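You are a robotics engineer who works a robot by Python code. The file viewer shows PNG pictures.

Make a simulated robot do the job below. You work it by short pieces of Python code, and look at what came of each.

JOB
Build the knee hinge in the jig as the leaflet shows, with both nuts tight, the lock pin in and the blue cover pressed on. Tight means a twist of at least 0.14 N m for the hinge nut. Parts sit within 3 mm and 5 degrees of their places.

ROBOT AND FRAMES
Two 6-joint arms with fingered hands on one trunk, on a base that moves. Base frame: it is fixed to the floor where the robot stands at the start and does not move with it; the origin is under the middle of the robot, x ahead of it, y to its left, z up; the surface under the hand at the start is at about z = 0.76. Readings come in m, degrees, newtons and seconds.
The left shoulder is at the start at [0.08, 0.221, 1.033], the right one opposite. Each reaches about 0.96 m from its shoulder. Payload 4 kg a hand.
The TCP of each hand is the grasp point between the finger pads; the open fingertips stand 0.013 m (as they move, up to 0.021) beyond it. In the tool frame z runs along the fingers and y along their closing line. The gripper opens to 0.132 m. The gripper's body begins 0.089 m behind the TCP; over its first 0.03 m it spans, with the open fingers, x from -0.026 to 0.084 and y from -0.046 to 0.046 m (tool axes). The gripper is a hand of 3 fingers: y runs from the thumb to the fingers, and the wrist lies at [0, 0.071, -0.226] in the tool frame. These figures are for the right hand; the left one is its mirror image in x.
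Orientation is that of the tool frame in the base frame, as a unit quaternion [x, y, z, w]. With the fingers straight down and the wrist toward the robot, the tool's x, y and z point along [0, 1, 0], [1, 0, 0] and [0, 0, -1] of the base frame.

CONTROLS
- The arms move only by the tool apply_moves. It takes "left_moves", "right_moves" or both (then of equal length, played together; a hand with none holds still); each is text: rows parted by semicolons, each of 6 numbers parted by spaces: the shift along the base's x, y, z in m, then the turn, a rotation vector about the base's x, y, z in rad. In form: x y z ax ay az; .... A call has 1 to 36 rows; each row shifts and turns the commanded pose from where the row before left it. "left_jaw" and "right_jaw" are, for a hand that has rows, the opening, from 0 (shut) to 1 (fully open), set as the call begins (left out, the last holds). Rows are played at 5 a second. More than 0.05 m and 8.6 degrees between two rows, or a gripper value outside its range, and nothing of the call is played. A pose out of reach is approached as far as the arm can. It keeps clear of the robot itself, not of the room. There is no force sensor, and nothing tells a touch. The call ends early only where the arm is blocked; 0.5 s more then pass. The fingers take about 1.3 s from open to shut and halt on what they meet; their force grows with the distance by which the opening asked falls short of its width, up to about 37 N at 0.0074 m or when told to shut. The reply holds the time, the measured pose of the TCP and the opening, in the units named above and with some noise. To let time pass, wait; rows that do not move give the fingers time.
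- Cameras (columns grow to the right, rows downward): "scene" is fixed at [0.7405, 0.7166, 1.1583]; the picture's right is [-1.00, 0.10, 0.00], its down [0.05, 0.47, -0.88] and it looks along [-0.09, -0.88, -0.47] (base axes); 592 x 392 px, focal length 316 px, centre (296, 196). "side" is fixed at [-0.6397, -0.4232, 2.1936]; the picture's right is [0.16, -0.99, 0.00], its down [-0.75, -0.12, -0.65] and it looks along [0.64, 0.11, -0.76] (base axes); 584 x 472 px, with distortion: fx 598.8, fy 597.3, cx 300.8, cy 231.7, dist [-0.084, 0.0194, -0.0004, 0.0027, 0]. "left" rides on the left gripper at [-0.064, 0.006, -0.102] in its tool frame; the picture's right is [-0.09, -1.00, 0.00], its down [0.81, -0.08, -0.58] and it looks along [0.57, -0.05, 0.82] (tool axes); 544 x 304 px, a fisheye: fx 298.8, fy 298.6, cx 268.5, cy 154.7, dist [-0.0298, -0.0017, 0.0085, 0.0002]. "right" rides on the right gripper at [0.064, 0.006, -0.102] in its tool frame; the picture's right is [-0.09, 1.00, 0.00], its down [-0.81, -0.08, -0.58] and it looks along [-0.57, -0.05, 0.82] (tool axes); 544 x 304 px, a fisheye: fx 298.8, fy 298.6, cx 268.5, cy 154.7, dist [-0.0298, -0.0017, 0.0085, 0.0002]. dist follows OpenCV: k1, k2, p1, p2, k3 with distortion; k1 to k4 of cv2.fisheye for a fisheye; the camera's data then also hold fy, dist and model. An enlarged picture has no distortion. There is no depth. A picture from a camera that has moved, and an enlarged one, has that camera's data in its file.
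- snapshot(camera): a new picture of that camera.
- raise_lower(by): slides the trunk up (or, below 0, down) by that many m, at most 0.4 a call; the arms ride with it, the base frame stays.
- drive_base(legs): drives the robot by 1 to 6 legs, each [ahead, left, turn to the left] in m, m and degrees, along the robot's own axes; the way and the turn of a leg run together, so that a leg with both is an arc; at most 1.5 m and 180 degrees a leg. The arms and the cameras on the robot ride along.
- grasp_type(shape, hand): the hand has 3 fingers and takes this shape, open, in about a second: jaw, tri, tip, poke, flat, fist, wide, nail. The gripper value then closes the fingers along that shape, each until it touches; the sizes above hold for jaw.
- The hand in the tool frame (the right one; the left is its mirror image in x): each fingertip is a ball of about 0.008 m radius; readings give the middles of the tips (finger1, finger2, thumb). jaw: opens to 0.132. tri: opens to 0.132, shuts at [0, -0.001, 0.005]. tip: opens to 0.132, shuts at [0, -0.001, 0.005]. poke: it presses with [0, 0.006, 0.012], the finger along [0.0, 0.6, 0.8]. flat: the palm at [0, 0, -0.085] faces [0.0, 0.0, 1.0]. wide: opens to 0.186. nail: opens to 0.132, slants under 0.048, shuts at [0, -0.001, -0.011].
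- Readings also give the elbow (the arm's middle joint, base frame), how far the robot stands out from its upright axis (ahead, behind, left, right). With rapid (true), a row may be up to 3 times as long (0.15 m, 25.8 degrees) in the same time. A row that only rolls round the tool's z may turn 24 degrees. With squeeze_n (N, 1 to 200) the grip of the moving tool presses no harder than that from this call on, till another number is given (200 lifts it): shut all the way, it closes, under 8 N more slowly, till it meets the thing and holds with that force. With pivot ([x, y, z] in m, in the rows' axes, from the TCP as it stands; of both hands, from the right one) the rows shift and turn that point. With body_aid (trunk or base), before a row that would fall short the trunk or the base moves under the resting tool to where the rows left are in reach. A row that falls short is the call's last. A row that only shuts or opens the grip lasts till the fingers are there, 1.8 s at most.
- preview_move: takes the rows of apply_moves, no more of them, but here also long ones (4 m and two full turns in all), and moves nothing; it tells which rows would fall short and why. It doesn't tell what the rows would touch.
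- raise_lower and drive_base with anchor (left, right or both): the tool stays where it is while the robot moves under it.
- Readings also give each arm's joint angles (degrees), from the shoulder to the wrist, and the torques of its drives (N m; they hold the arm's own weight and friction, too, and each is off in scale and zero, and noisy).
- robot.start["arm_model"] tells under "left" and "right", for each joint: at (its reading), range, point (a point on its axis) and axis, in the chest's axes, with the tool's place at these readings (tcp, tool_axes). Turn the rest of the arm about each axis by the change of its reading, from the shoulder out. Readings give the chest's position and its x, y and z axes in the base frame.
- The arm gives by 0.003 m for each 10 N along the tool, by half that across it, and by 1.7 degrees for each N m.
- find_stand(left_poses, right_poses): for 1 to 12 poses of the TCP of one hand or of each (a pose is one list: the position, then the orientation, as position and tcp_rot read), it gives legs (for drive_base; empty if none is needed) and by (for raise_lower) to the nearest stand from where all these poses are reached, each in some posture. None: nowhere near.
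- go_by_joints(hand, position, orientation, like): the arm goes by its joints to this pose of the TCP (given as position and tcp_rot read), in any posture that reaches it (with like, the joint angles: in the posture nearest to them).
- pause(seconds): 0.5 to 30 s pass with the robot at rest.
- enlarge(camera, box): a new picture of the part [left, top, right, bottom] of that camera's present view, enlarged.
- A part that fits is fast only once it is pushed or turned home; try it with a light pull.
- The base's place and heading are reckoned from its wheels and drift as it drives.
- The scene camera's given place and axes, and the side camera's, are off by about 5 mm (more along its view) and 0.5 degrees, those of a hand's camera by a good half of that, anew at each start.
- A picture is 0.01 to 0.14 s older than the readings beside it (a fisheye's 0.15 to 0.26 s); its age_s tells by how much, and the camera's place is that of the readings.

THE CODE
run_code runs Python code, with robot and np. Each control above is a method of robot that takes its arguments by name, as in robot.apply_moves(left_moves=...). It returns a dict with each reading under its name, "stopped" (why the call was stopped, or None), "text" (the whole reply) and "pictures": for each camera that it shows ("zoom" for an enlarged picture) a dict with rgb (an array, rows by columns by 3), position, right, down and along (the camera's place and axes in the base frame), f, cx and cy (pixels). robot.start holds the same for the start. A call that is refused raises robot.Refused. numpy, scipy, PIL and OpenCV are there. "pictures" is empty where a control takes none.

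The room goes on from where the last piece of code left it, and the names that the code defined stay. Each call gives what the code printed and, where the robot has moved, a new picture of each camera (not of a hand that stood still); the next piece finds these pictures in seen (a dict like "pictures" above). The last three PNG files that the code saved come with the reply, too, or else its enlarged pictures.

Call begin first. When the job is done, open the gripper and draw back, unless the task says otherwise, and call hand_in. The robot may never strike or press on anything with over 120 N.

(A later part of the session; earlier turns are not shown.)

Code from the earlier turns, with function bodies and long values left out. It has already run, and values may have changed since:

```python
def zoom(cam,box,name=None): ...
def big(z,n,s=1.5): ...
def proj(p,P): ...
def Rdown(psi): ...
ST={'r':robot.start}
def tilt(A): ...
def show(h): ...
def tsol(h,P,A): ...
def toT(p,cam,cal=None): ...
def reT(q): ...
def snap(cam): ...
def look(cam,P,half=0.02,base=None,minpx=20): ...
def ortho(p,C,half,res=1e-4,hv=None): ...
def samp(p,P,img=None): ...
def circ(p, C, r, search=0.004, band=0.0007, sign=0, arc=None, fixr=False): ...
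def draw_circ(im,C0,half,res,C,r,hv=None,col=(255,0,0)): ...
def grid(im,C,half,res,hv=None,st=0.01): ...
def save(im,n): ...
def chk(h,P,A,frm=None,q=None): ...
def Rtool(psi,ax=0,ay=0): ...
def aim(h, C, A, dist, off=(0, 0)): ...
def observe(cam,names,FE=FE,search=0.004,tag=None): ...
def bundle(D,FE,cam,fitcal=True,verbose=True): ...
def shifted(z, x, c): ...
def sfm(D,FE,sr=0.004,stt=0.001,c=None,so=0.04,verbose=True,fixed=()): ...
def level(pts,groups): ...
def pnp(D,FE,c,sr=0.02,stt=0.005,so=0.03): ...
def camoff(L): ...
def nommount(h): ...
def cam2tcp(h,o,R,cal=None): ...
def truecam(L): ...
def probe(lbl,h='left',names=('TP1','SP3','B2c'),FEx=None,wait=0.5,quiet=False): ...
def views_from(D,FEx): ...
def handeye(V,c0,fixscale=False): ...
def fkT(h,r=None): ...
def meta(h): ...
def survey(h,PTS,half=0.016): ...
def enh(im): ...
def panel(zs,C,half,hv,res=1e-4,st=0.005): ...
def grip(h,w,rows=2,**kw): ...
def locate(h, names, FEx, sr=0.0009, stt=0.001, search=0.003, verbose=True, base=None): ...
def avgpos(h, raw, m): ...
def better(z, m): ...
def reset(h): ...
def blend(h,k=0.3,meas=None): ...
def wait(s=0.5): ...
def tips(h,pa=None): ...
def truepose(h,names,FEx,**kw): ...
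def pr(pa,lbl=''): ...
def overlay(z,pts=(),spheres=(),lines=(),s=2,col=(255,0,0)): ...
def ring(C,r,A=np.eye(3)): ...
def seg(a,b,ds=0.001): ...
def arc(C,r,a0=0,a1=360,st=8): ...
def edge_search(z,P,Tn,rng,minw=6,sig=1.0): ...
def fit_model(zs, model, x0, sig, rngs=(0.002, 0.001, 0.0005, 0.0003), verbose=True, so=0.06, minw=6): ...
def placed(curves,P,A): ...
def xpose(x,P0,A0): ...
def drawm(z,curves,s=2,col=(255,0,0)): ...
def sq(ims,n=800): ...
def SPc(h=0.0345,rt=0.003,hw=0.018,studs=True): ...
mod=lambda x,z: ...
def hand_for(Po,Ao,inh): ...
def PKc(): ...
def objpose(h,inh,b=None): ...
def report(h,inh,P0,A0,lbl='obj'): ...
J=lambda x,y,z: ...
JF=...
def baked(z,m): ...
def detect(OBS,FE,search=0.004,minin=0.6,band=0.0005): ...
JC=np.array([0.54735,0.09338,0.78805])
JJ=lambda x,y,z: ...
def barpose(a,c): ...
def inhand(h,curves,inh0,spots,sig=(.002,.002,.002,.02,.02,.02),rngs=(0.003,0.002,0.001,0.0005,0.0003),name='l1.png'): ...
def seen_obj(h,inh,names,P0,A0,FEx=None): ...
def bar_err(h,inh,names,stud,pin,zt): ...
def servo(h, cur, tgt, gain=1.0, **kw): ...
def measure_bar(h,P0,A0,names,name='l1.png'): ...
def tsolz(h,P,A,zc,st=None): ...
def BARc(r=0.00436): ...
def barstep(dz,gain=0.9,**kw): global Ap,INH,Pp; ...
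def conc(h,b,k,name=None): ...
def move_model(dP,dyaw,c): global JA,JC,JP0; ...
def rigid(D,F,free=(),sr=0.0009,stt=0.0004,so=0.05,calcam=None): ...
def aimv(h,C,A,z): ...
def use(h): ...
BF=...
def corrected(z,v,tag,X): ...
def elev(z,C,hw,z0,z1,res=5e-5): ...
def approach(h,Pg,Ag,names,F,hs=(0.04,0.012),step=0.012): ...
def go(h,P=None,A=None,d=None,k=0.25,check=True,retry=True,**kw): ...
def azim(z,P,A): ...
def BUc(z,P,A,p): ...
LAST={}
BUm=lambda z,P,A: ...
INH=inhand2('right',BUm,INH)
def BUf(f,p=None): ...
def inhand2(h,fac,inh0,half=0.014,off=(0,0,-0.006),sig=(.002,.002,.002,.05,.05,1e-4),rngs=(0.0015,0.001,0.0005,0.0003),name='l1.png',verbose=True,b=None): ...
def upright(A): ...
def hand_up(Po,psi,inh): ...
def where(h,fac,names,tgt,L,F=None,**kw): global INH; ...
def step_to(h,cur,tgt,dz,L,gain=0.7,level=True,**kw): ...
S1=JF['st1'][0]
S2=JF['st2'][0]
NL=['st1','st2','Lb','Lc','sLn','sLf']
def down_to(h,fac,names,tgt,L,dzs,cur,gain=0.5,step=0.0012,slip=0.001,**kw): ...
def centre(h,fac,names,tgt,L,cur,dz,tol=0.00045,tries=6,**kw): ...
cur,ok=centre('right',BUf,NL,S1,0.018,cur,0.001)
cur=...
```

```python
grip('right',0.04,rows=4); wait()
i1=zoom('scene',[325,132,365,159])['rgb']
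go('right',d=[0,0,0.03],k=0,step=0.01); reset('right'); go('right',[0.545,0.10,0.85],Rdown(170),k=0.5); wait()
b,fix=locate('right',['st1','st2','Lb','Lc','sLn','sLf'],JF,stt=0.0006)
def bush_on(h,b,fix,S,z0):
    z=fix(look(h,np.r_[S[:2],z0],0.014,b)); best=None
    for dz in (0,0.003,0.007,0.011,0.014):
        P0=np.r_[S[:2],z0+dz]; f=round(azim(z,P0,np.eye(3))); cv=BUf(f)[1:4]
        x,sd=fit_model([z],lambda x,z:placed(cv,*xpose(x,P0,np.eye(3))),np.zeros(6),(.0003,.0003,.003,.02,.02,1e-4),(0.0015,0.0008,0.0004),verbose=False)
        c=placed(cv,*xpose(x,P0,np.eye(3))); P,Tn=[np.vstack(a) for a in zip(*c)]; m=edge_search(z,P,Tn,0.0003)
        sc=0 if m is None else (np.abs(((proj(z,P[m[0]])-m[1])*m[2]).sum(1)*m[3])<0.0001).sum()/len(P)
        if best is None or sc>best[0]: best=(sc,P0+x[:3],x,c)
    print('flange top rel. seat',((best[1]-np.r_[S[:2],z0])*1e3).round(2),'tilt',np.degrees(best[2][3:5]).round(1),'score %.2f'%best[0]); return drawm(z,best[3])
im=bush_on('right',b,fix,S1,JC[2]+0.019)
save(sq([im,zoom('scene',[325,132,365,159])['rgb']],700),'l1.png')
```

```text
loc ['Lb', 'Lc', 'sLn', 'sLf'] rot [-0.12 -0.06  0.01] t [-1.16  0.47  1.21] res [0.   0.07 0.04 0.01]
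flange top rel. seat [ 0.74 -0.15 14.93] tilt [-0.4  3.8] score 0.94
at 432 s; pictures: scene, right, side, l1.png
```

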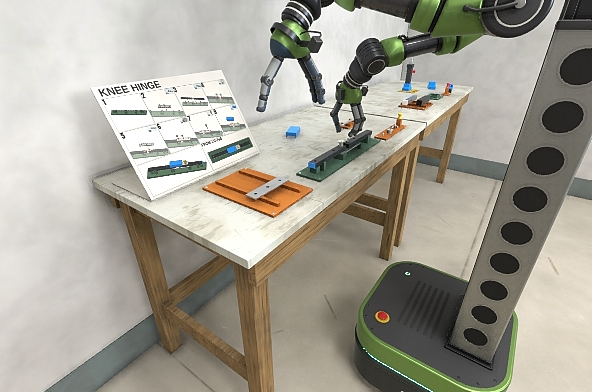

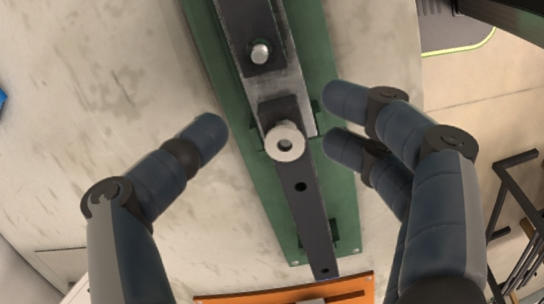

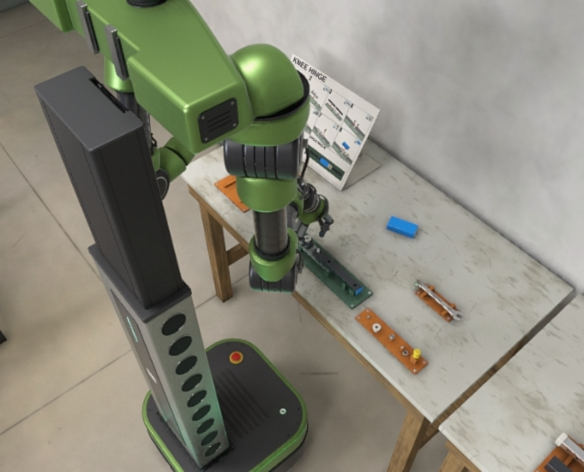

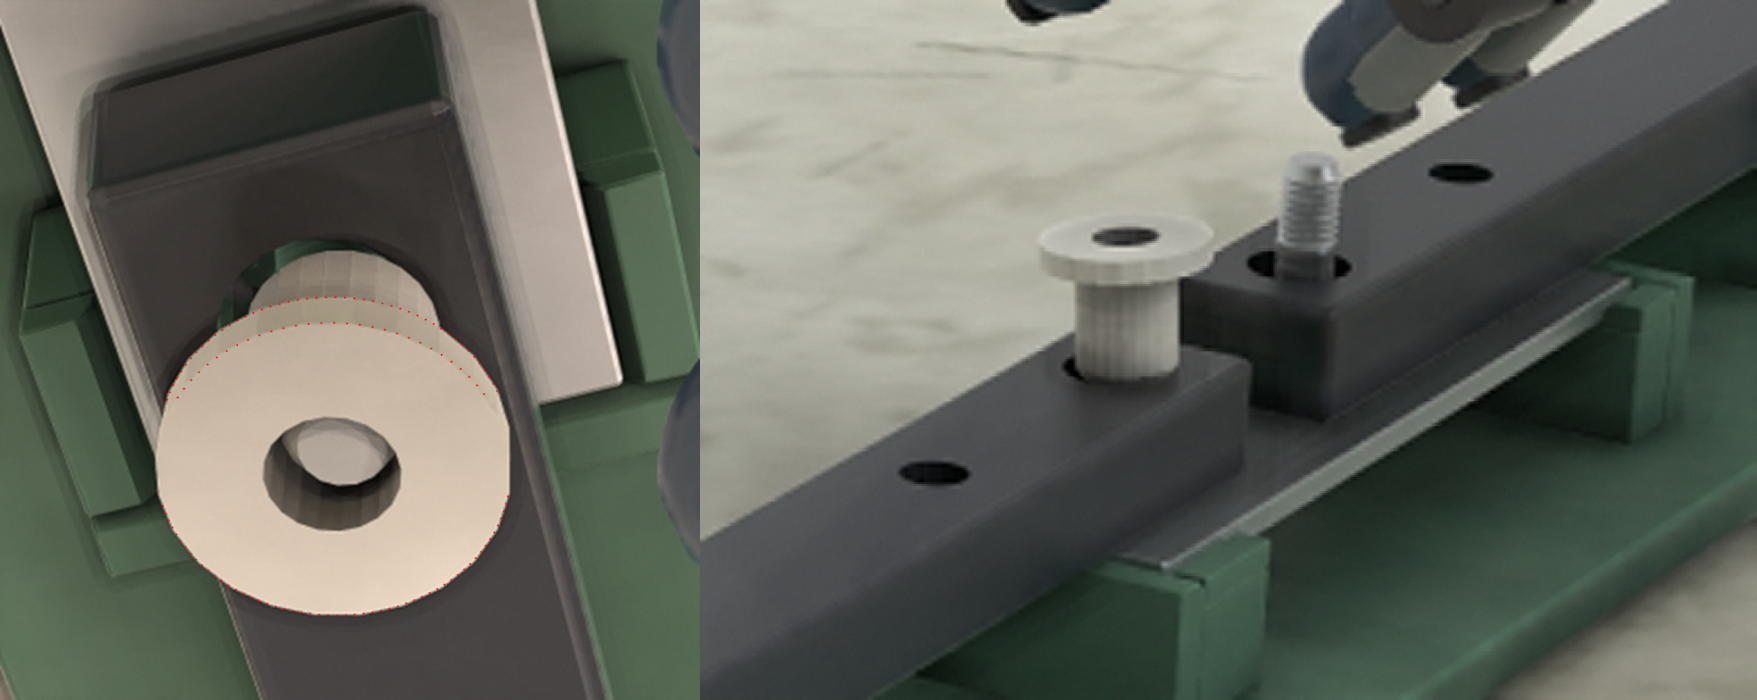

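```python
def thumb_pose(Pc,psi):
    A=Rdown(psi); return Pc-A@np.array(ST['r']['right_fingertips'][2]),A
def feat_off(h,b,fix,n,F=None,search=0.003):
    F=F or JF; z=look(h,F[n][0],0.012,b); c=circ(fix(z),F[n][0],F[n][1],search=search,sign=F[n][2],band=0.0005,fixr=True); return c[0]-F[n][0],c[3]
grip('right',0.055); wait()
ztop=JC[2]+0.016; Pc=np.array([S1[0]+0.0011+0.0125+0.0092+0.004,S1[1]-0.002,ztop-0.003]); P,A=thumb_pose(Pc,178)
go('right',P+[0,0,0.035],A); go('right',P+[0,0,0.012],A,step=0.01); wait()
pa,b,fix=truepose('right',['st2','Lc','sLn','sLf'],JF,stt=0.0006); blend('right',0.6,pa)
go('right',P,A,k=0,step=0.004); wait()
for i in range(12):
    pa,b,fix=truepose('right',['st2','Lc','sLn','sLf'],JF,stt=0.0006,verbose=False); o,q=feat_off('right',b,fix,'Lb'); T=tips('right',pa)[2]
    print(i,'thumb',((T-np.r_[S1[:2],ztop])*1e3).round(2),'Lb moved',(o*1e3).round(2),round(q,2))
    if o[0]<-0.0005 or q<0.4: break
    go('right',d=[-0.002 if T[0]-S1[0]>0.025 else -0.0006,0,0],k=0,n=1); wait()
save(sq([look('right',np.r_[S1[:2],ztop],0.03,b)['rgb'],zoom('scene',[320,132,365,162])['rgb']],700),'l1.png')
```

```text
loc ['Lc', 'sLn', 'sLf'] rot [-0.15 -0.04 -0.01] t [-1.1   0.9  -0.45] res [0.05 0.04 0.02]
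0 thumb [27.95 -2.89 -4.08] Lb moved [ 0.39 -0.42  0.  ] 1.0
1 thumb [24.89 -2.44 -3.62] Lb moved [ 0.27 -0.2   0.  ] 1.0
2 thumb [23.85 -2.34 -4.3 ] Lb moved [ 0.38 -0.3   0.  ] 1.0
3 thumb [23.46 -2.08 -4.4 ] Lb moved [ 0.02 -0.17  0.  ] 1.0
4 thumb [22.26 -2.16 -3.93] Lb moved [ 0.06 -0.26  0.  ] 1.0
5 thumb [22.31 -2.11 -3.87] Lb moved [ 0.09 -0.23  0.  ] 1.0
6 thumb [20.94 -1.93 -4.76] Lb moved [-0.61 -0.13  0.  ] 1.0
at 443 s; pictures: scene, right, side, l1.png
```

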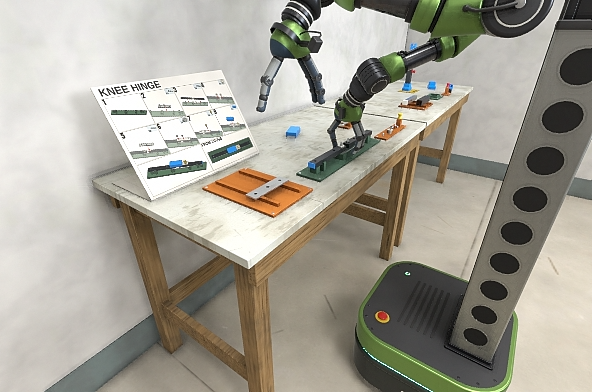

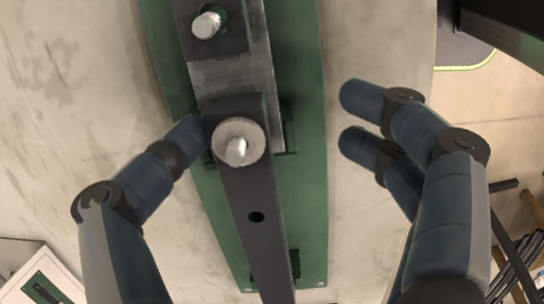

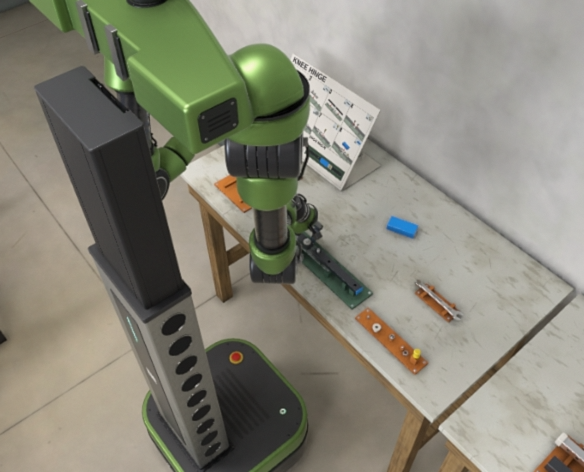

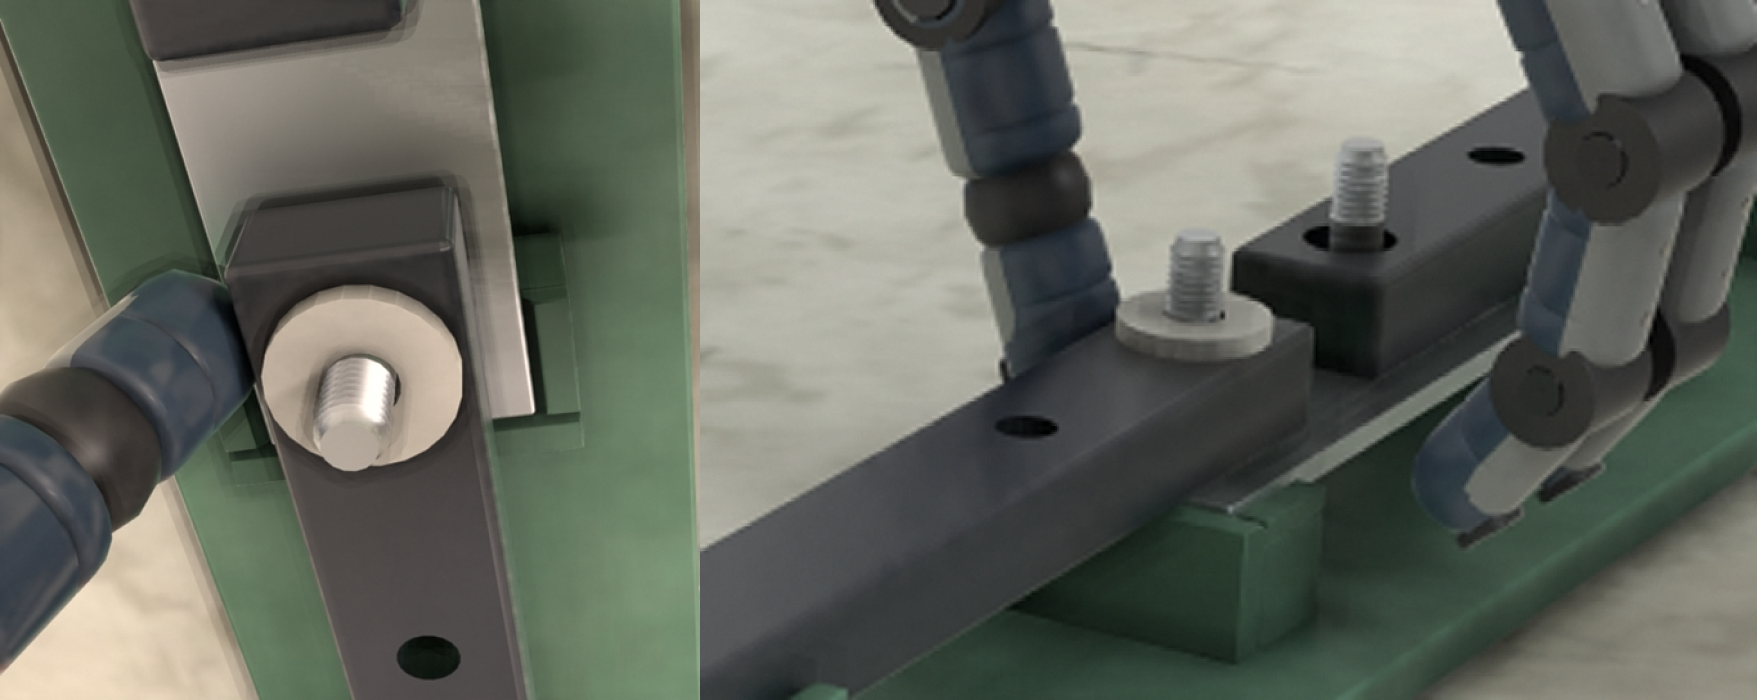

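```python
go('right',d=[0.005,0,0],k=0,n=2); go('right',d=[0,0,0.04],step=0.015); wait()
def relearn(h,names,refs,F=None):
    F=F or JF; b,fix=locate(h,refs,F,stt=0.0006,search=0.002)
    for n in names:
        o,q=feat_off(h,b,fix,n,F); print(n,(o*1e3).round(2),round(q,2))
        if q>0.5: F[n]=(F[n][0]+o,)+tuple(F[n][1:])
relearn('right',['Lb'],['st1','st2','Lc','sLn','sLf'])
go('right',[0.53,0.0,0.86],Rdown(150))
Ag=Rdown(120); Pg=BF['bs2'][0]+[0,0,0.0036]-Ag@[0,0.002,0]
go('right',Pg+[0,0,0.06],Ag); grip('right',0.026)
pa,b,fix=approach('right',Pg,Ag,['bs2','n1','r1','r2'],BF)
T=tips('right',pa); print((T-BF['bs2'][0])*1e3,ST['r']['right_width'])
z=fix(look('right',BF['bs2'][0],0.024,b)); save(sq([overlay(z,T,[(t,0.008) for t in T]),zoom('side',[358,308,398,345])['rgb']],700),'l1.png')
```

```text
loc ['Lc', 'sLn', 'sLf'] rot [-0.07 -0.18 -0.06] t [-2.88 -0.01  0.96] res [0.15 0.03 0.03]
Lb [-0.78  0.08  0.  ] 0.99
above [-1.26 -0.76 11.67] cmd [-0.13 -0.08 11.86]
loc ['bs2', 'n1', 'r2'] rot [-0.04  0.   -0.05] t [-0.03  0.71 -0.92] res [0.03 0.01 0.02]
at [-0.32 -0.54 -0.04] [-0.18 -0.15  0.07]
[[-20.1931  10.2282  -2.3315]
 [  0.8636  21.9577  -2.1147]
 [ 11.9318 -21.3125  -0.2479]] 0.0277
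at 454 s; pictures: scene, right, side, l1.png
```

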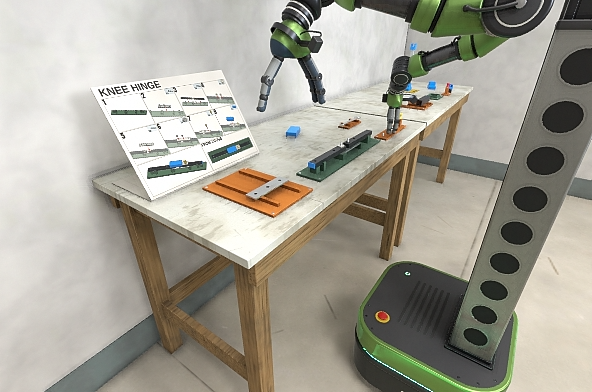

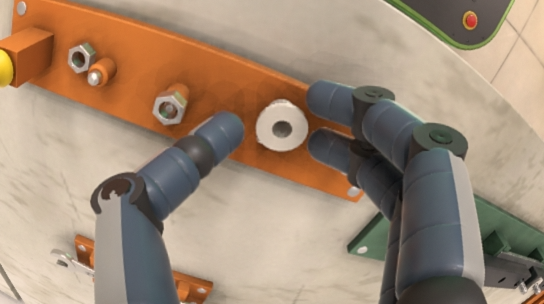

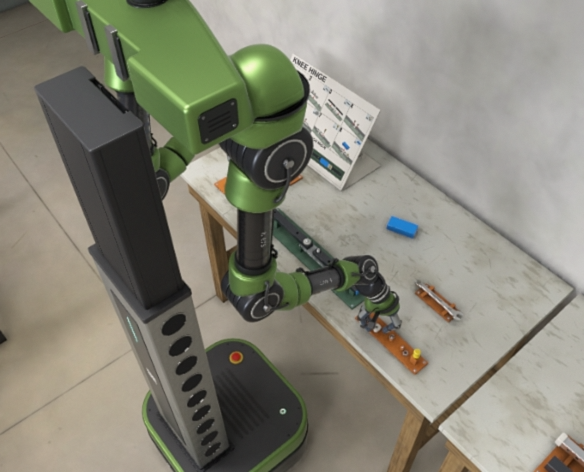

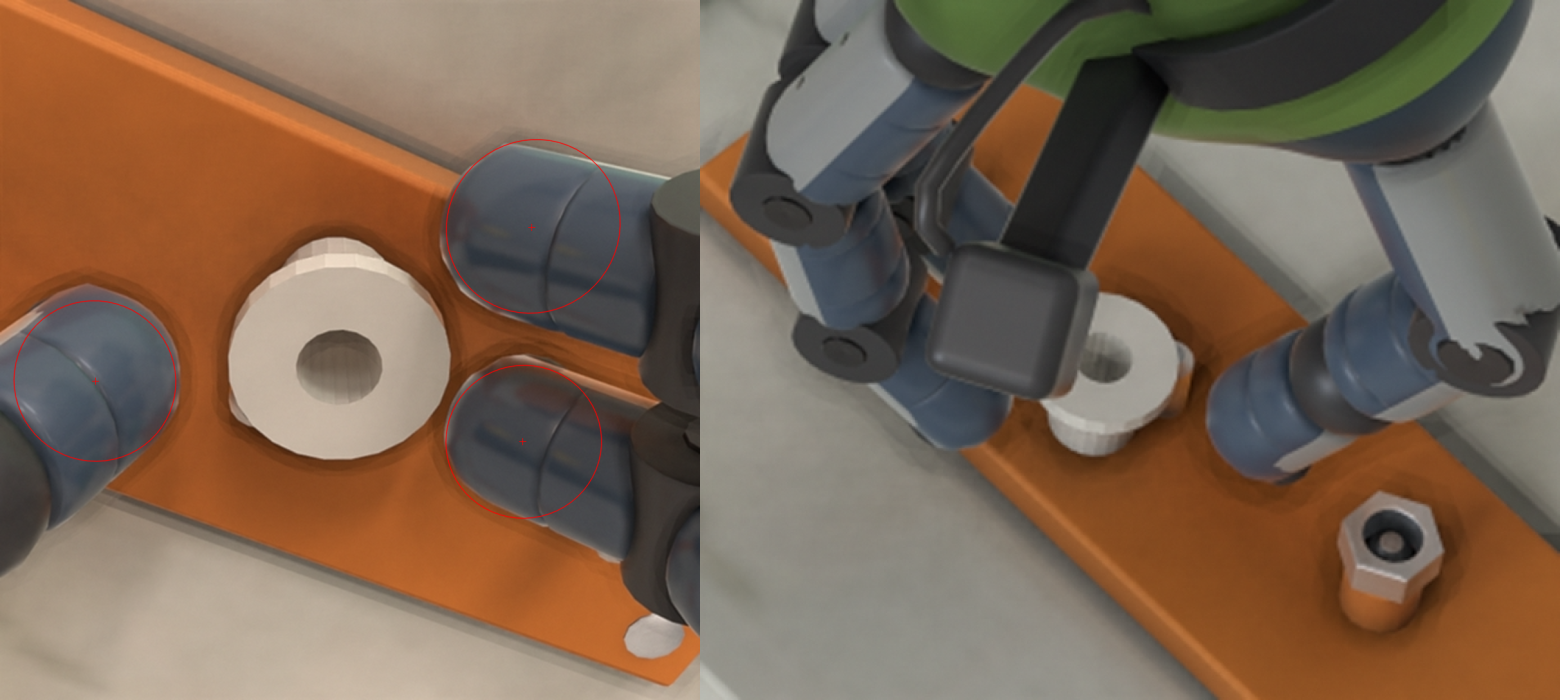

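```python
go('right',A=Rtool(120,-2.5,0),d=[0.0001,0.0004,0],k=0,n=2); wait()
pa,b,fix=truepose('right',['bs2','n1','r2'],BF,stt=0.0006); print((tips('right',pa)-BF['bs2'][0])*1e3)
grip('right',0.0152,rows=6,squeeze_n=6); r=wait(1.0); print(r['right_width'],(np.array(r['right_fingertips'])*1e3).round(1).tolist())
pa,b,fix=truepose('right',['n1','r2','n2'],BF,stt=0.0006); print((tips('right',pa)-BF['bs2'][0])*1e3)
INH=(pa[1].T@(BF['bs2'][0]-pa[0]),pa[1].T); INH=inhand2('right',BUf,INH)
go('right',d=[0,0,0.008],k=0,step=0.004); go('right',d=[0,0,0.02],k=0,step=0.01); wait()
INH=inhand2('right',BUf,INH); print(INH[0]*1e3,np.degrees(INH[1][:2,2]),ST['r']['right_width'])
```

```text
loc ['bs2', 'n1', 'r2'] rot [-0.06 -0.   -0.02] t [-0.38  0.55  1.16] res [0.05 0.02 0.02]
[[-19.7233  10.4054  -0.9652]
 [  1.3374  22.1293  -0.8976]
 [ 12.4302 -21.1749  -0.881 ]]
0.0149 [[11.9, 15.5, 5.2], [-12.2, 13.3, 4.8], [0.2, -15.6, 4.3]]
loc ['n1', 'n2'] rot [-0.03 -0.01  0.03] t [-0.47  0.49  1.43] res [0.02 0.02]
[[-17.1887   5.3772  -0.4066]
 [  4.7678  15.5598  -0.2092]
 [  8.5454 -15.658   -0.8413]]
edges 204 median err mm 0.021 inl 0.97
inhand change [-0.19  0.28  0.28] [-0.29 -1.57  0.  ] sd [0.09 0.06 0.2 ] [0.25 0.21 0.01]
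edges 205 median err mm 0.020 inl 0.96
inhand change [ 0.03  0.03 -0.2 ] [-1.27 -0.19 -0.  ] sd [0.09 0.06 0.2 ] [0.26 0.22 0.01]
[-0.2838  2.5993  4.1179] [1.0066 4.5898] 0.0149
at 461 s; pictures: scene, right, side, l1.png
```

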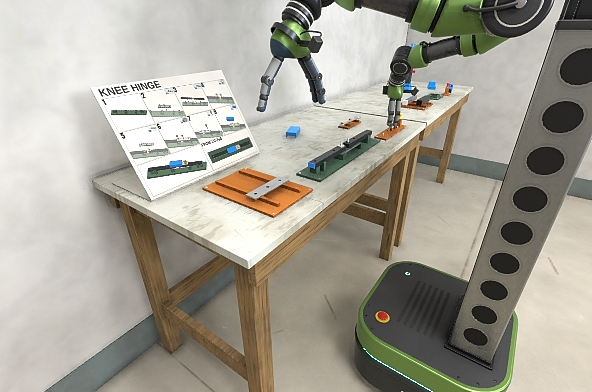

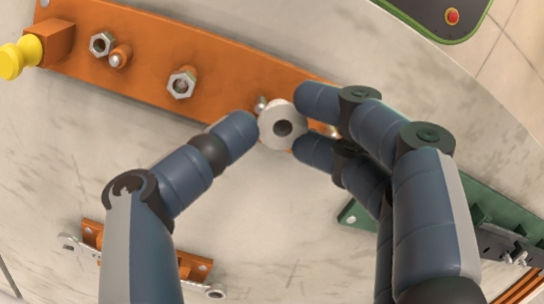

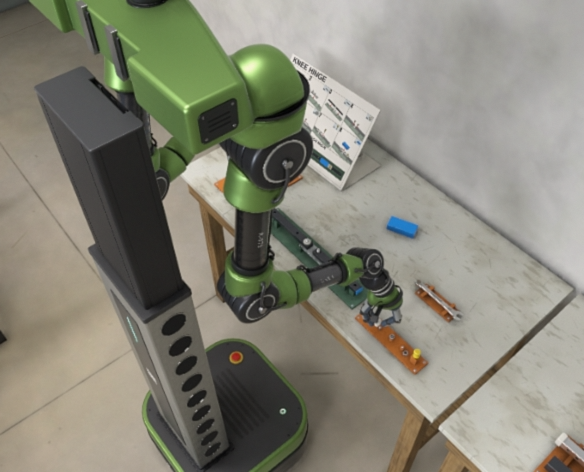

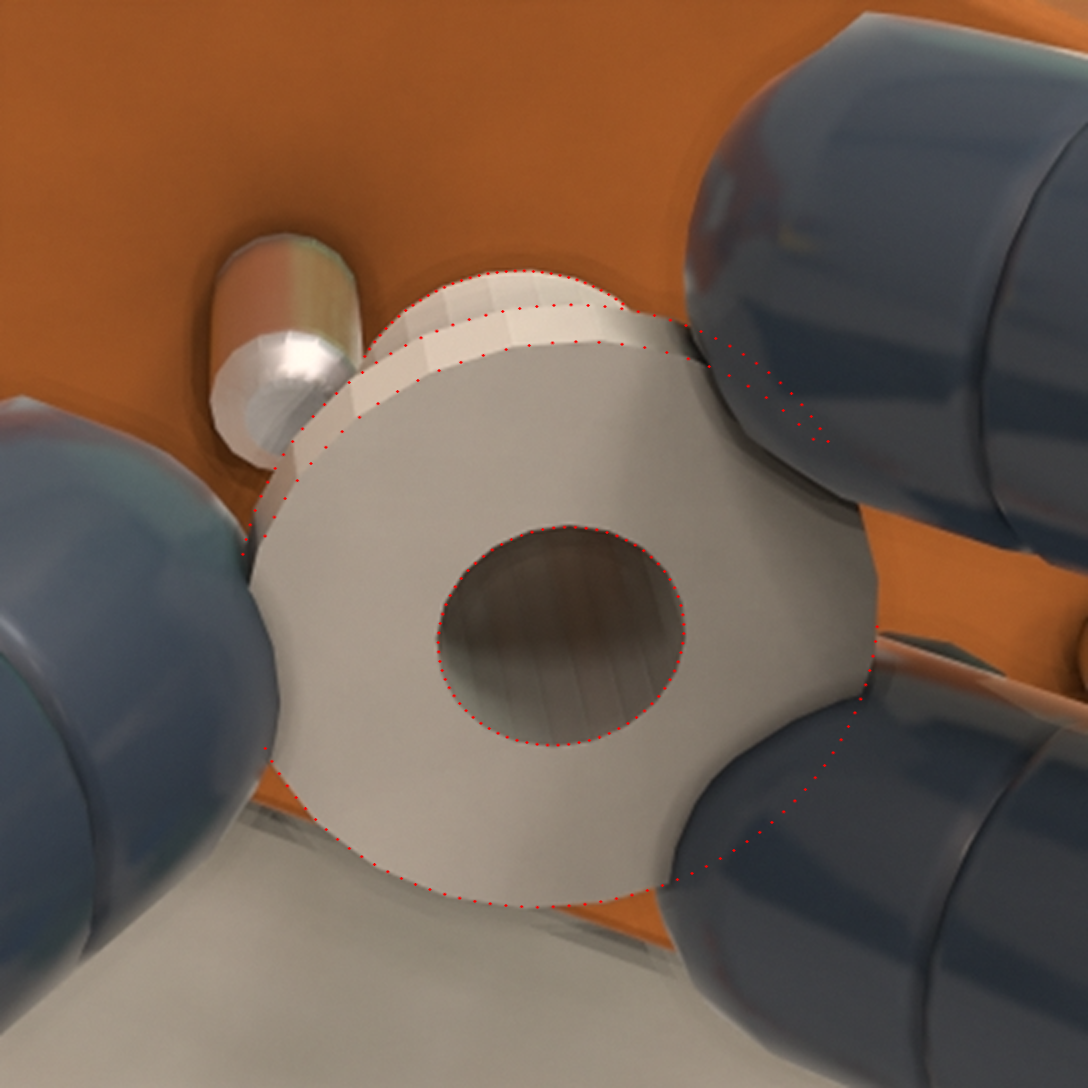

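```python
go('right',d=[-0.002,0,-0.018],k=0,step=0.01)
for i in range(3):
    go('right',d=[0,0.003*(-1)**i,0.003*(-1)**i],k=0,n=5); wait(); INH=inhand2('right',BUf,INH,verbose=False); print(INH[0]*1e3,np.degrees(INH[1][:2,2]),ST['r']['right_width'],(np.array(ST['r']['right_fingertips'])*1e3).round(1).tolist())
```

```text
[-0.3287  2.5846  4.2233] [0.9427 4.5794] 0.0149 [[11.9, 15.5, 5.2], [-12.2, 13.3, 4.8], [0.2, -15.6, 4.3]]
[-0.3419  2.5855  4.2405] [0.913  4.5901] 0.0149 [[11.9, 15.5, 5.2], [-12.2, 13.3, 4.8], [0.2, -15.6, 4.3]]
[-0.3394  2.5874  4.2283] [0.9069 4.5885] 0.0149 [[11.9, 15.5, 5.2], [-12.2, 13.3, 4.8], [0.2, -15.6, 4.3]]
at 467 s; pictures: scene, right, side, l1.png
```

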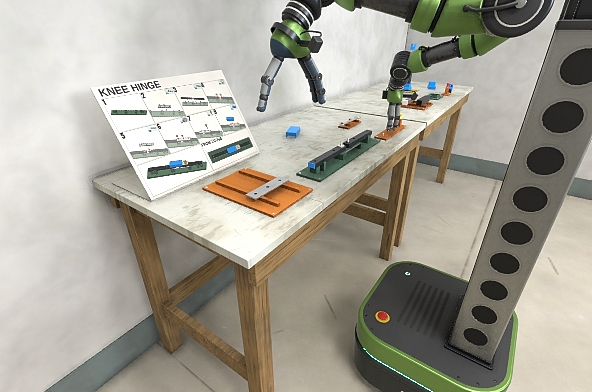

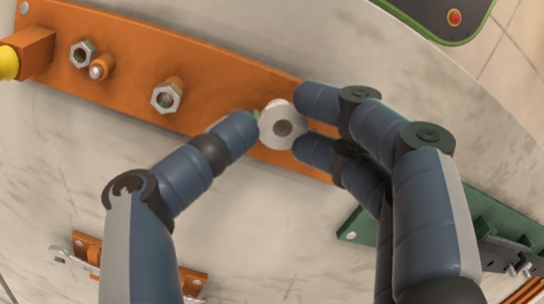

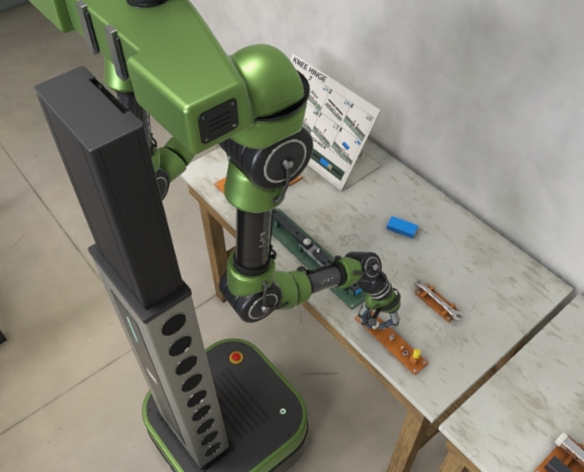

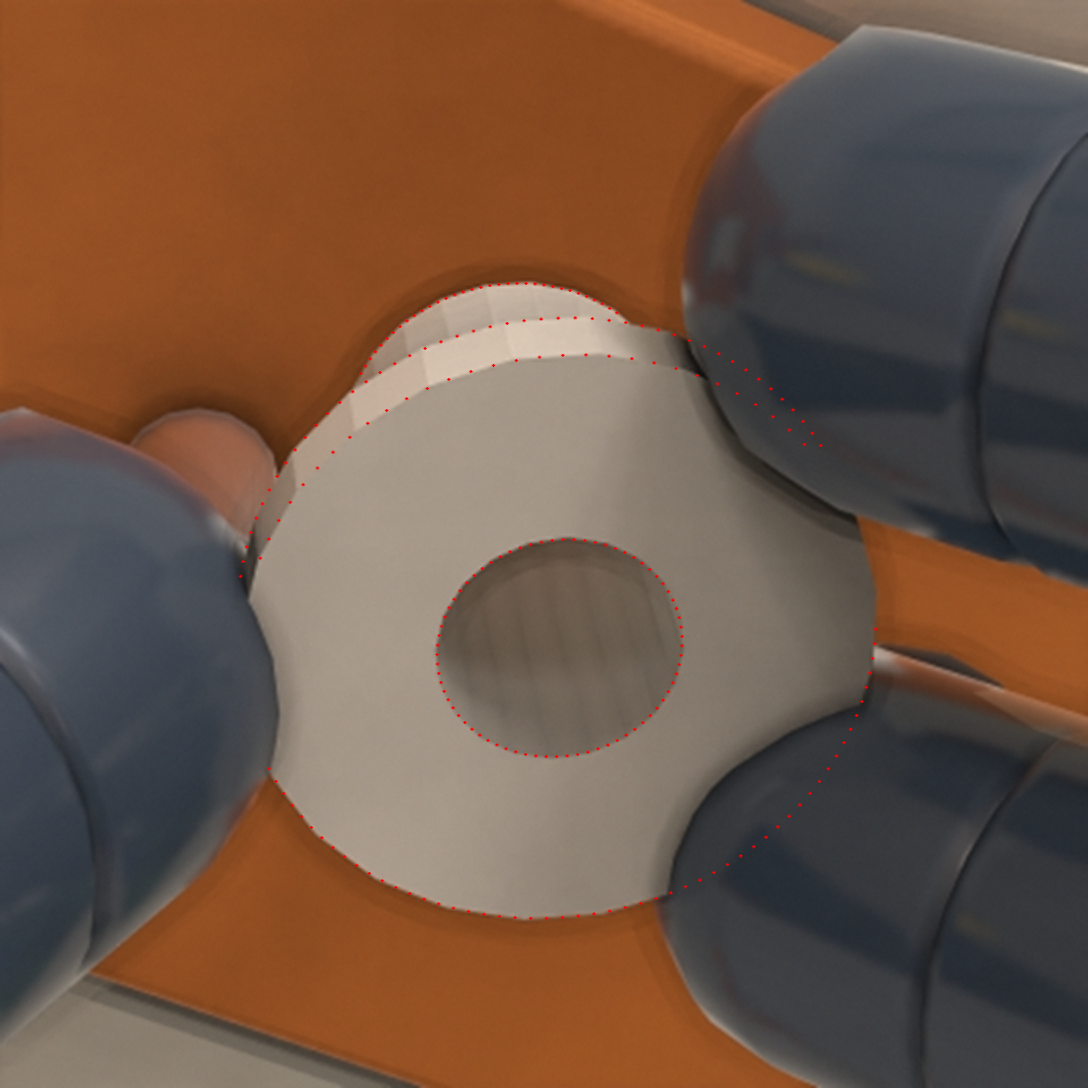

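```python
go('right',d=[0,0,0.065],step=0.015)
P,A=hand_up(S2+[0,0,0.018+0.03],175,INH); go('right',P,A,step=0.025,astep=5)
P,A=hand_up(S2+[0,0,0.018+0.014],175,INH); go('right',P,A,step=0.008); wait()
NL=['st1','Lb','Lc','sLn','sLf']
cur=where('right',BUf,NL,S2,0.018)
step_to('right',cur,S2,0.006,0.018,0.8,step=0.003); cur=where('right',BUf,NL,S2,0.018)
step_to('right',cur,S2,0.002,0.018,0.5,level=False,n=1); cur=where('right',BUf,NL,S2,0.018)
cur,ok=centre('right',BUf,NL,S2,0.018,cur,0.0015); print(ok)
save(sq([LAST['img'],zoom('scene',[330,128,370,155])['rgb']],700),'l1.png')
```

```text
loc ['st1', 'Lb', 'Lc', 'sLn', 'sLf'] rot [-0.1  -0.09 -0.02] t [-1.27  0.58  2.08] res [0.08 0.16 0.21 0.07 0.04]
  bottom-tgt [-0.75 -1.74 14.17] tilt [0.07 0.31] inhand moved [0.07 0.09 0.03] [-0.4 -0.1 -0. ] w 0.0149
loc ['st1', 'Lb', 'Lc', 'sLn', 'sLf'] rot [-0.16 -0.1   0.04] t [-1.36  0.03  0.44] res [0.11 0.16 0.22 0.07 0.03]
  bottom-tgt [-0.1  -0.61  5.95] tilt [0.05 0.29] inhand moved [0. 0. 0.] [ 0. -0.  0.] w 0.0149
loc ['st1', 'Lb', 'Lc', 'sLn', 'sLf'] rot [-0.03 -0.06  0.02] t [-1.12 -0.18  0.68] res [0.11 0.15 0.21 0.08 0.03]
  bottom-tgt [-0.05  0.13  2.  ] tilt [0.02 0.3 ] inhand moved [-0.   -0.01  0.03] [ 0. -0.  0.] w 0.0149
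True
at 476 s; pictures: scene, right, side, l1.png
```

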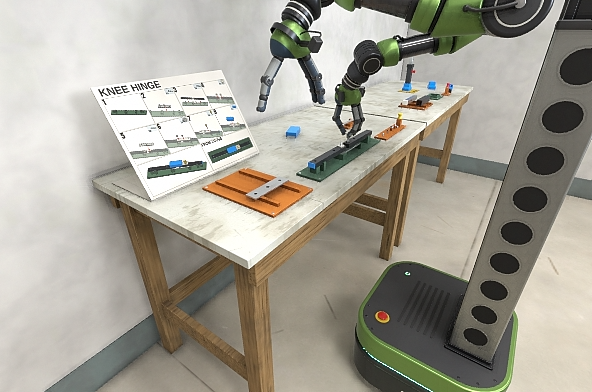

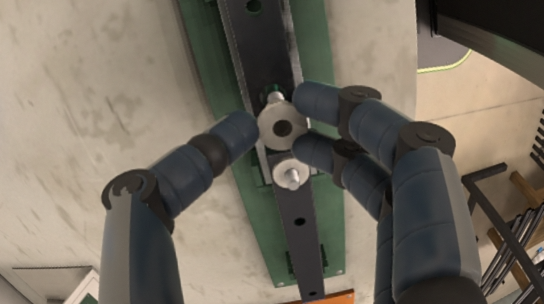

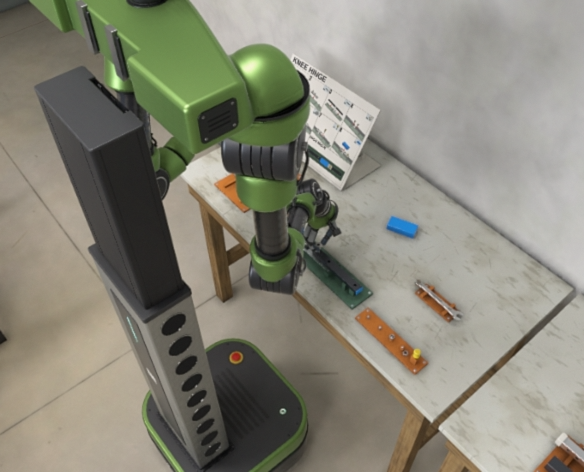

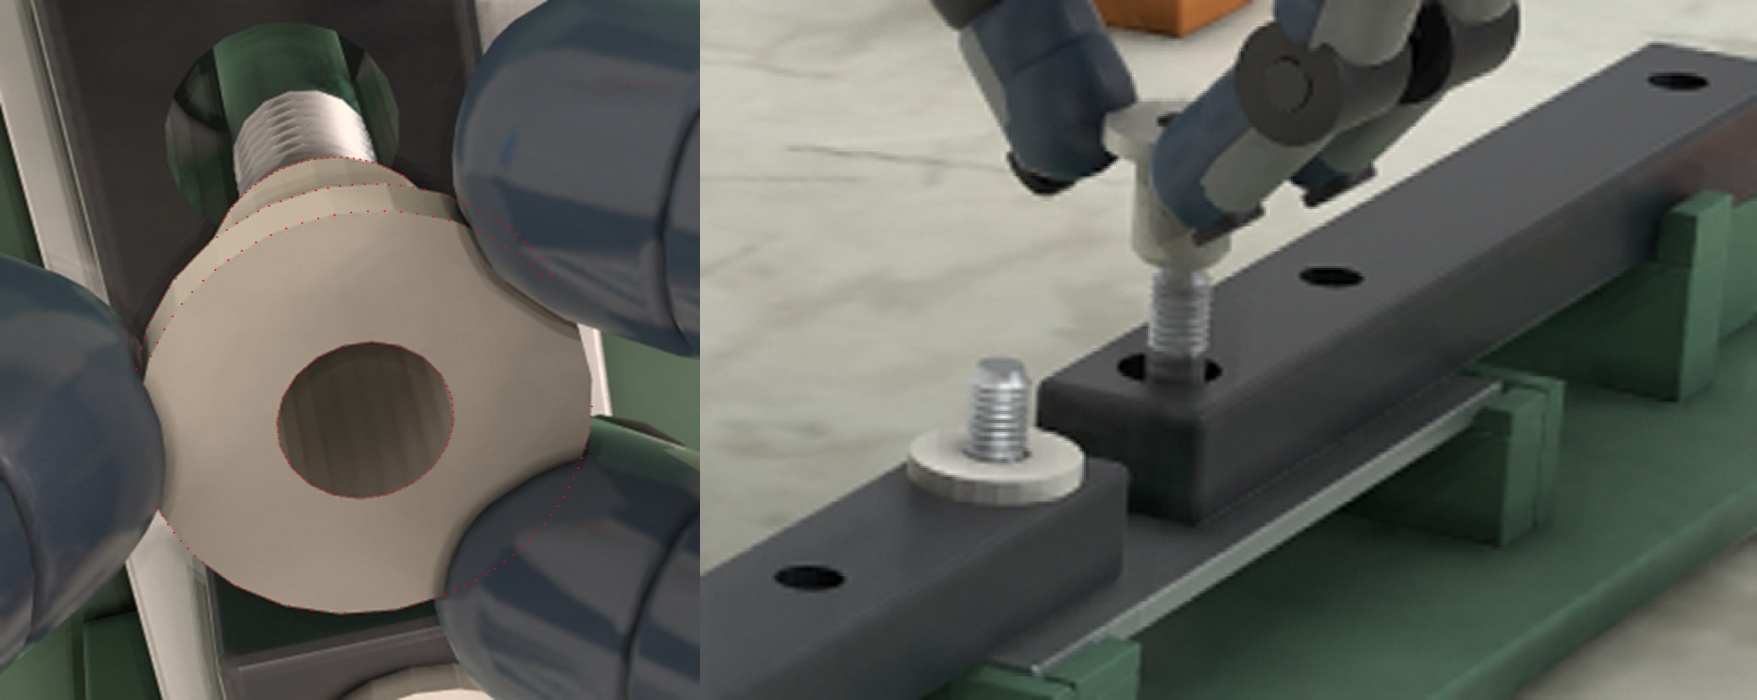

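```python
go('right',d=[0,0,-0.0045],k=0,n=1); wait(); cur=where('right',BUf,NL,S2,0.018)
if np.linalg.norm(LAST['x'][:3])<0.001 and cur[2][2]-S2[2]<-0.0015:
    cur=down_to('right',BUf,NL,S2,0.018,[-0.007,-0.0125,-0.0155,-0.018],cur,gain=0.3,step=0.002)
save(sq([LAST['img'],zoom('scene',[330,130,370,157])['rgb']],700),'l1.png')
```

```text
loc ['st1', 'Lb', 'Lc', 'sLn', 'sLf'] rot [-0.1  -0.11  0.03] t [-1.44  0.37  0.63] res [0.1  0.16 0.21 0.09 0.02]
  bottom-tgt [-0.09 -0.27 -2.14] tilt [-0.9  3.9] inhand moved [-0.02  0.06 -0.23] [-3.6 -0.9 -0. ] w 0.0149
loc ['st1', 'Lb', 'Lc', 'sLn', 'sLf'] rot [-0.08 -0.08  0.01] t [-0.81 -0.45 -0.85] res [0.11 0.16 0.21 0.11 0.02]
  bottom-tgt [-0.3  -0.8  -7.55] tilt [-0.74  3.01] inhand moved [ 0.01  0.03 -0.  ] [0.9 0.1 0. ] w 0.0149
loc ['st1', 'Lb', 'sLn', 'sLf'] rot [-0.04 -0.01 -0.1 ] t [-0.52  0.69  1.12] res [0.06 0.2  0.02 0.01]
  bottom-tgt [  0.09  -0.89 -12.19] tilt [-0.85  5.68] inhand moved [-0.06 -0.5   0.17] [-2.7 -0.1 -0. ] w 0.0149
loc ['st1', 'Lb', 'sLn', 'sLf'] rot [-0.03 -0.11 -0.01] t [-1.73  0.65 -0.05] res [0.06 0.21 0.05 0.02]
  bottom-tgt [  0.09  -0.99 -15.18] tilt [-0.86  4.44] inhand moved [ 0.4  -0.34  0.23] [ 1.3 -0.   0. ] w 0.0146
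loc ['st1', 'Lb', 'sLn', 'sLf'] rot [-0.03 -0.07 -0.04] t [-0.24  0.56  0.19] res [0.09 0.27 0.04 0.01]
  bottom-tgt [ -0.33   1.83 -19.52] tilt [ 0.99 -2.75] inhand moved [-0.29  0.25 -1.01] [ 7.1  1.9 -0. ] w 0.0142
slipped, stop
at 482 s; pictures: scene, right, side, l1.png
```

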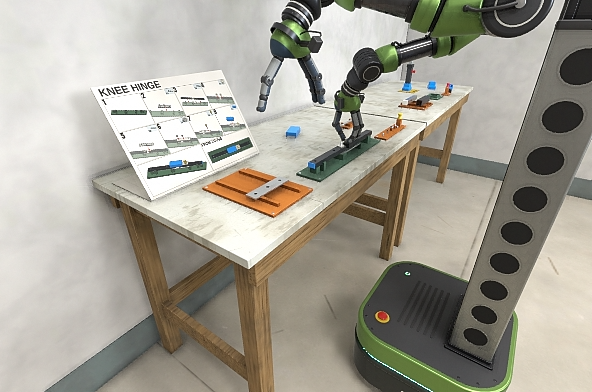

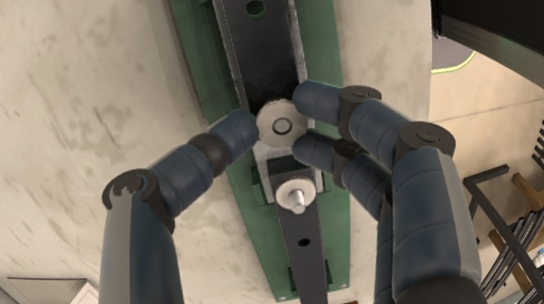

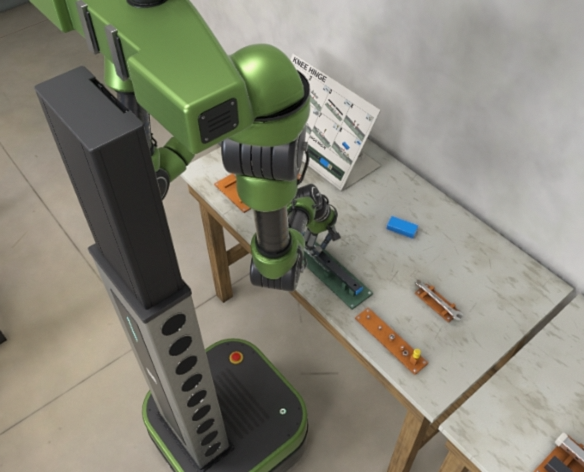

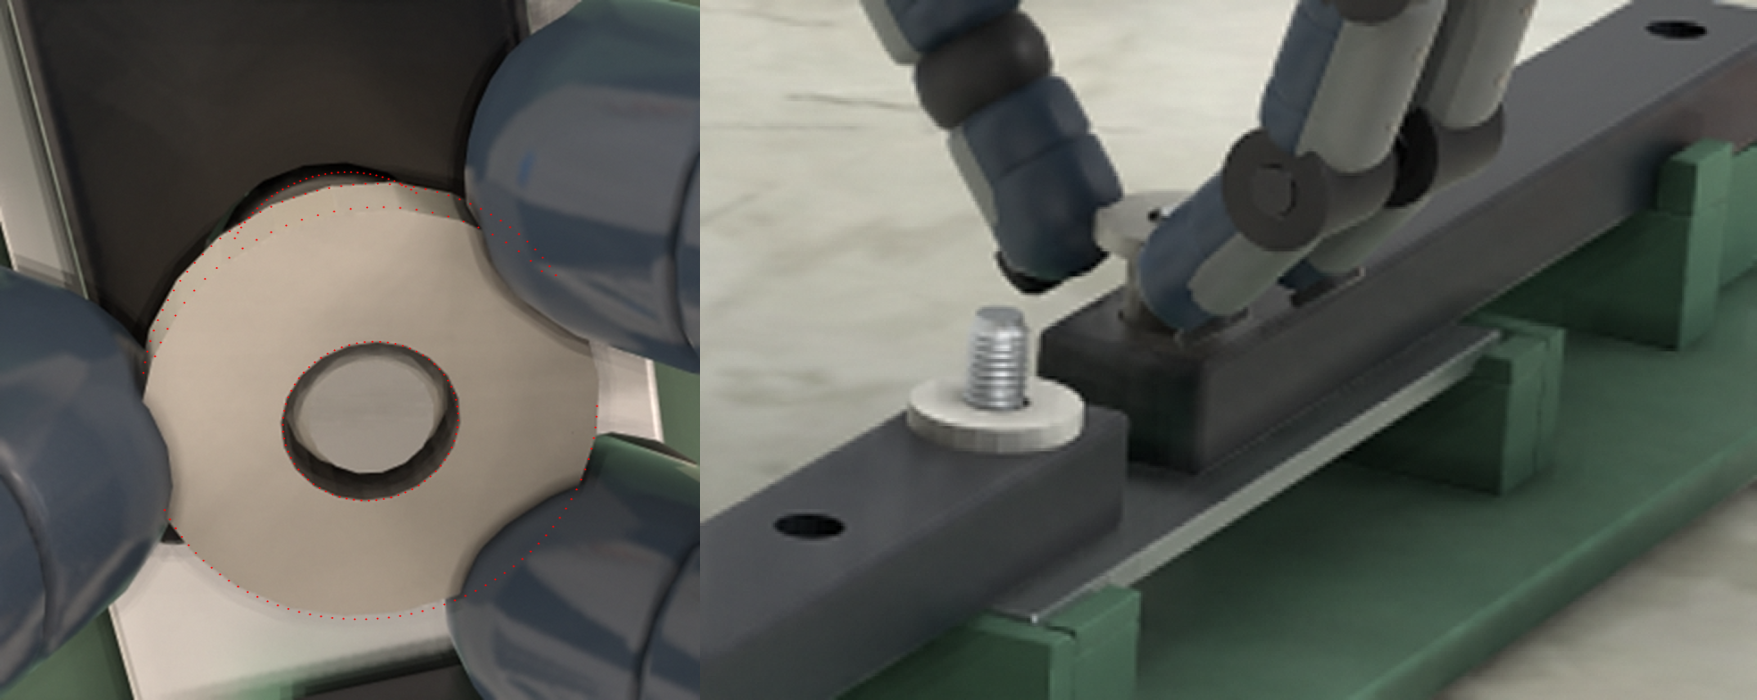

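```python
grip('right',0.04,rows=4); wait()
go('right',d=[0,0,0.03],k=0,step=0.01); go('right',[0.54,0.055,0.855],Rdown(170),k=0.5); wait()
b,fix=locate('right',['st1','st2','sLn','sLf'],JF,stt=0.0006)
im1=bush_on('right',b,fix,S1,JC[2]+0.019); im2=bush_on('right',b,fix,S2,JC[2]+0.019)
save(sq([im1,im2],700),'l1.png'); big(zoom('scene',[325,132,370,162]),'l2.png',2)
```

```text
loc ['st1', 'sLn', 'sLf'] rot [ 0.03 -0.11  0.01] t [-0.76 -1.09  0.31] res [0.01 0.03 0.03]
flange top rel. seat [-0.27  0.03 -0.08] tilt [ 0.2 -0.1] score 0.90
flange top rel. seat [ 0.21 -0.28 -0.26] tilt [ 0.4 -0.2] score 0.98
at 487 s; pictures: scene, right, side, l1.png, l2.png
```

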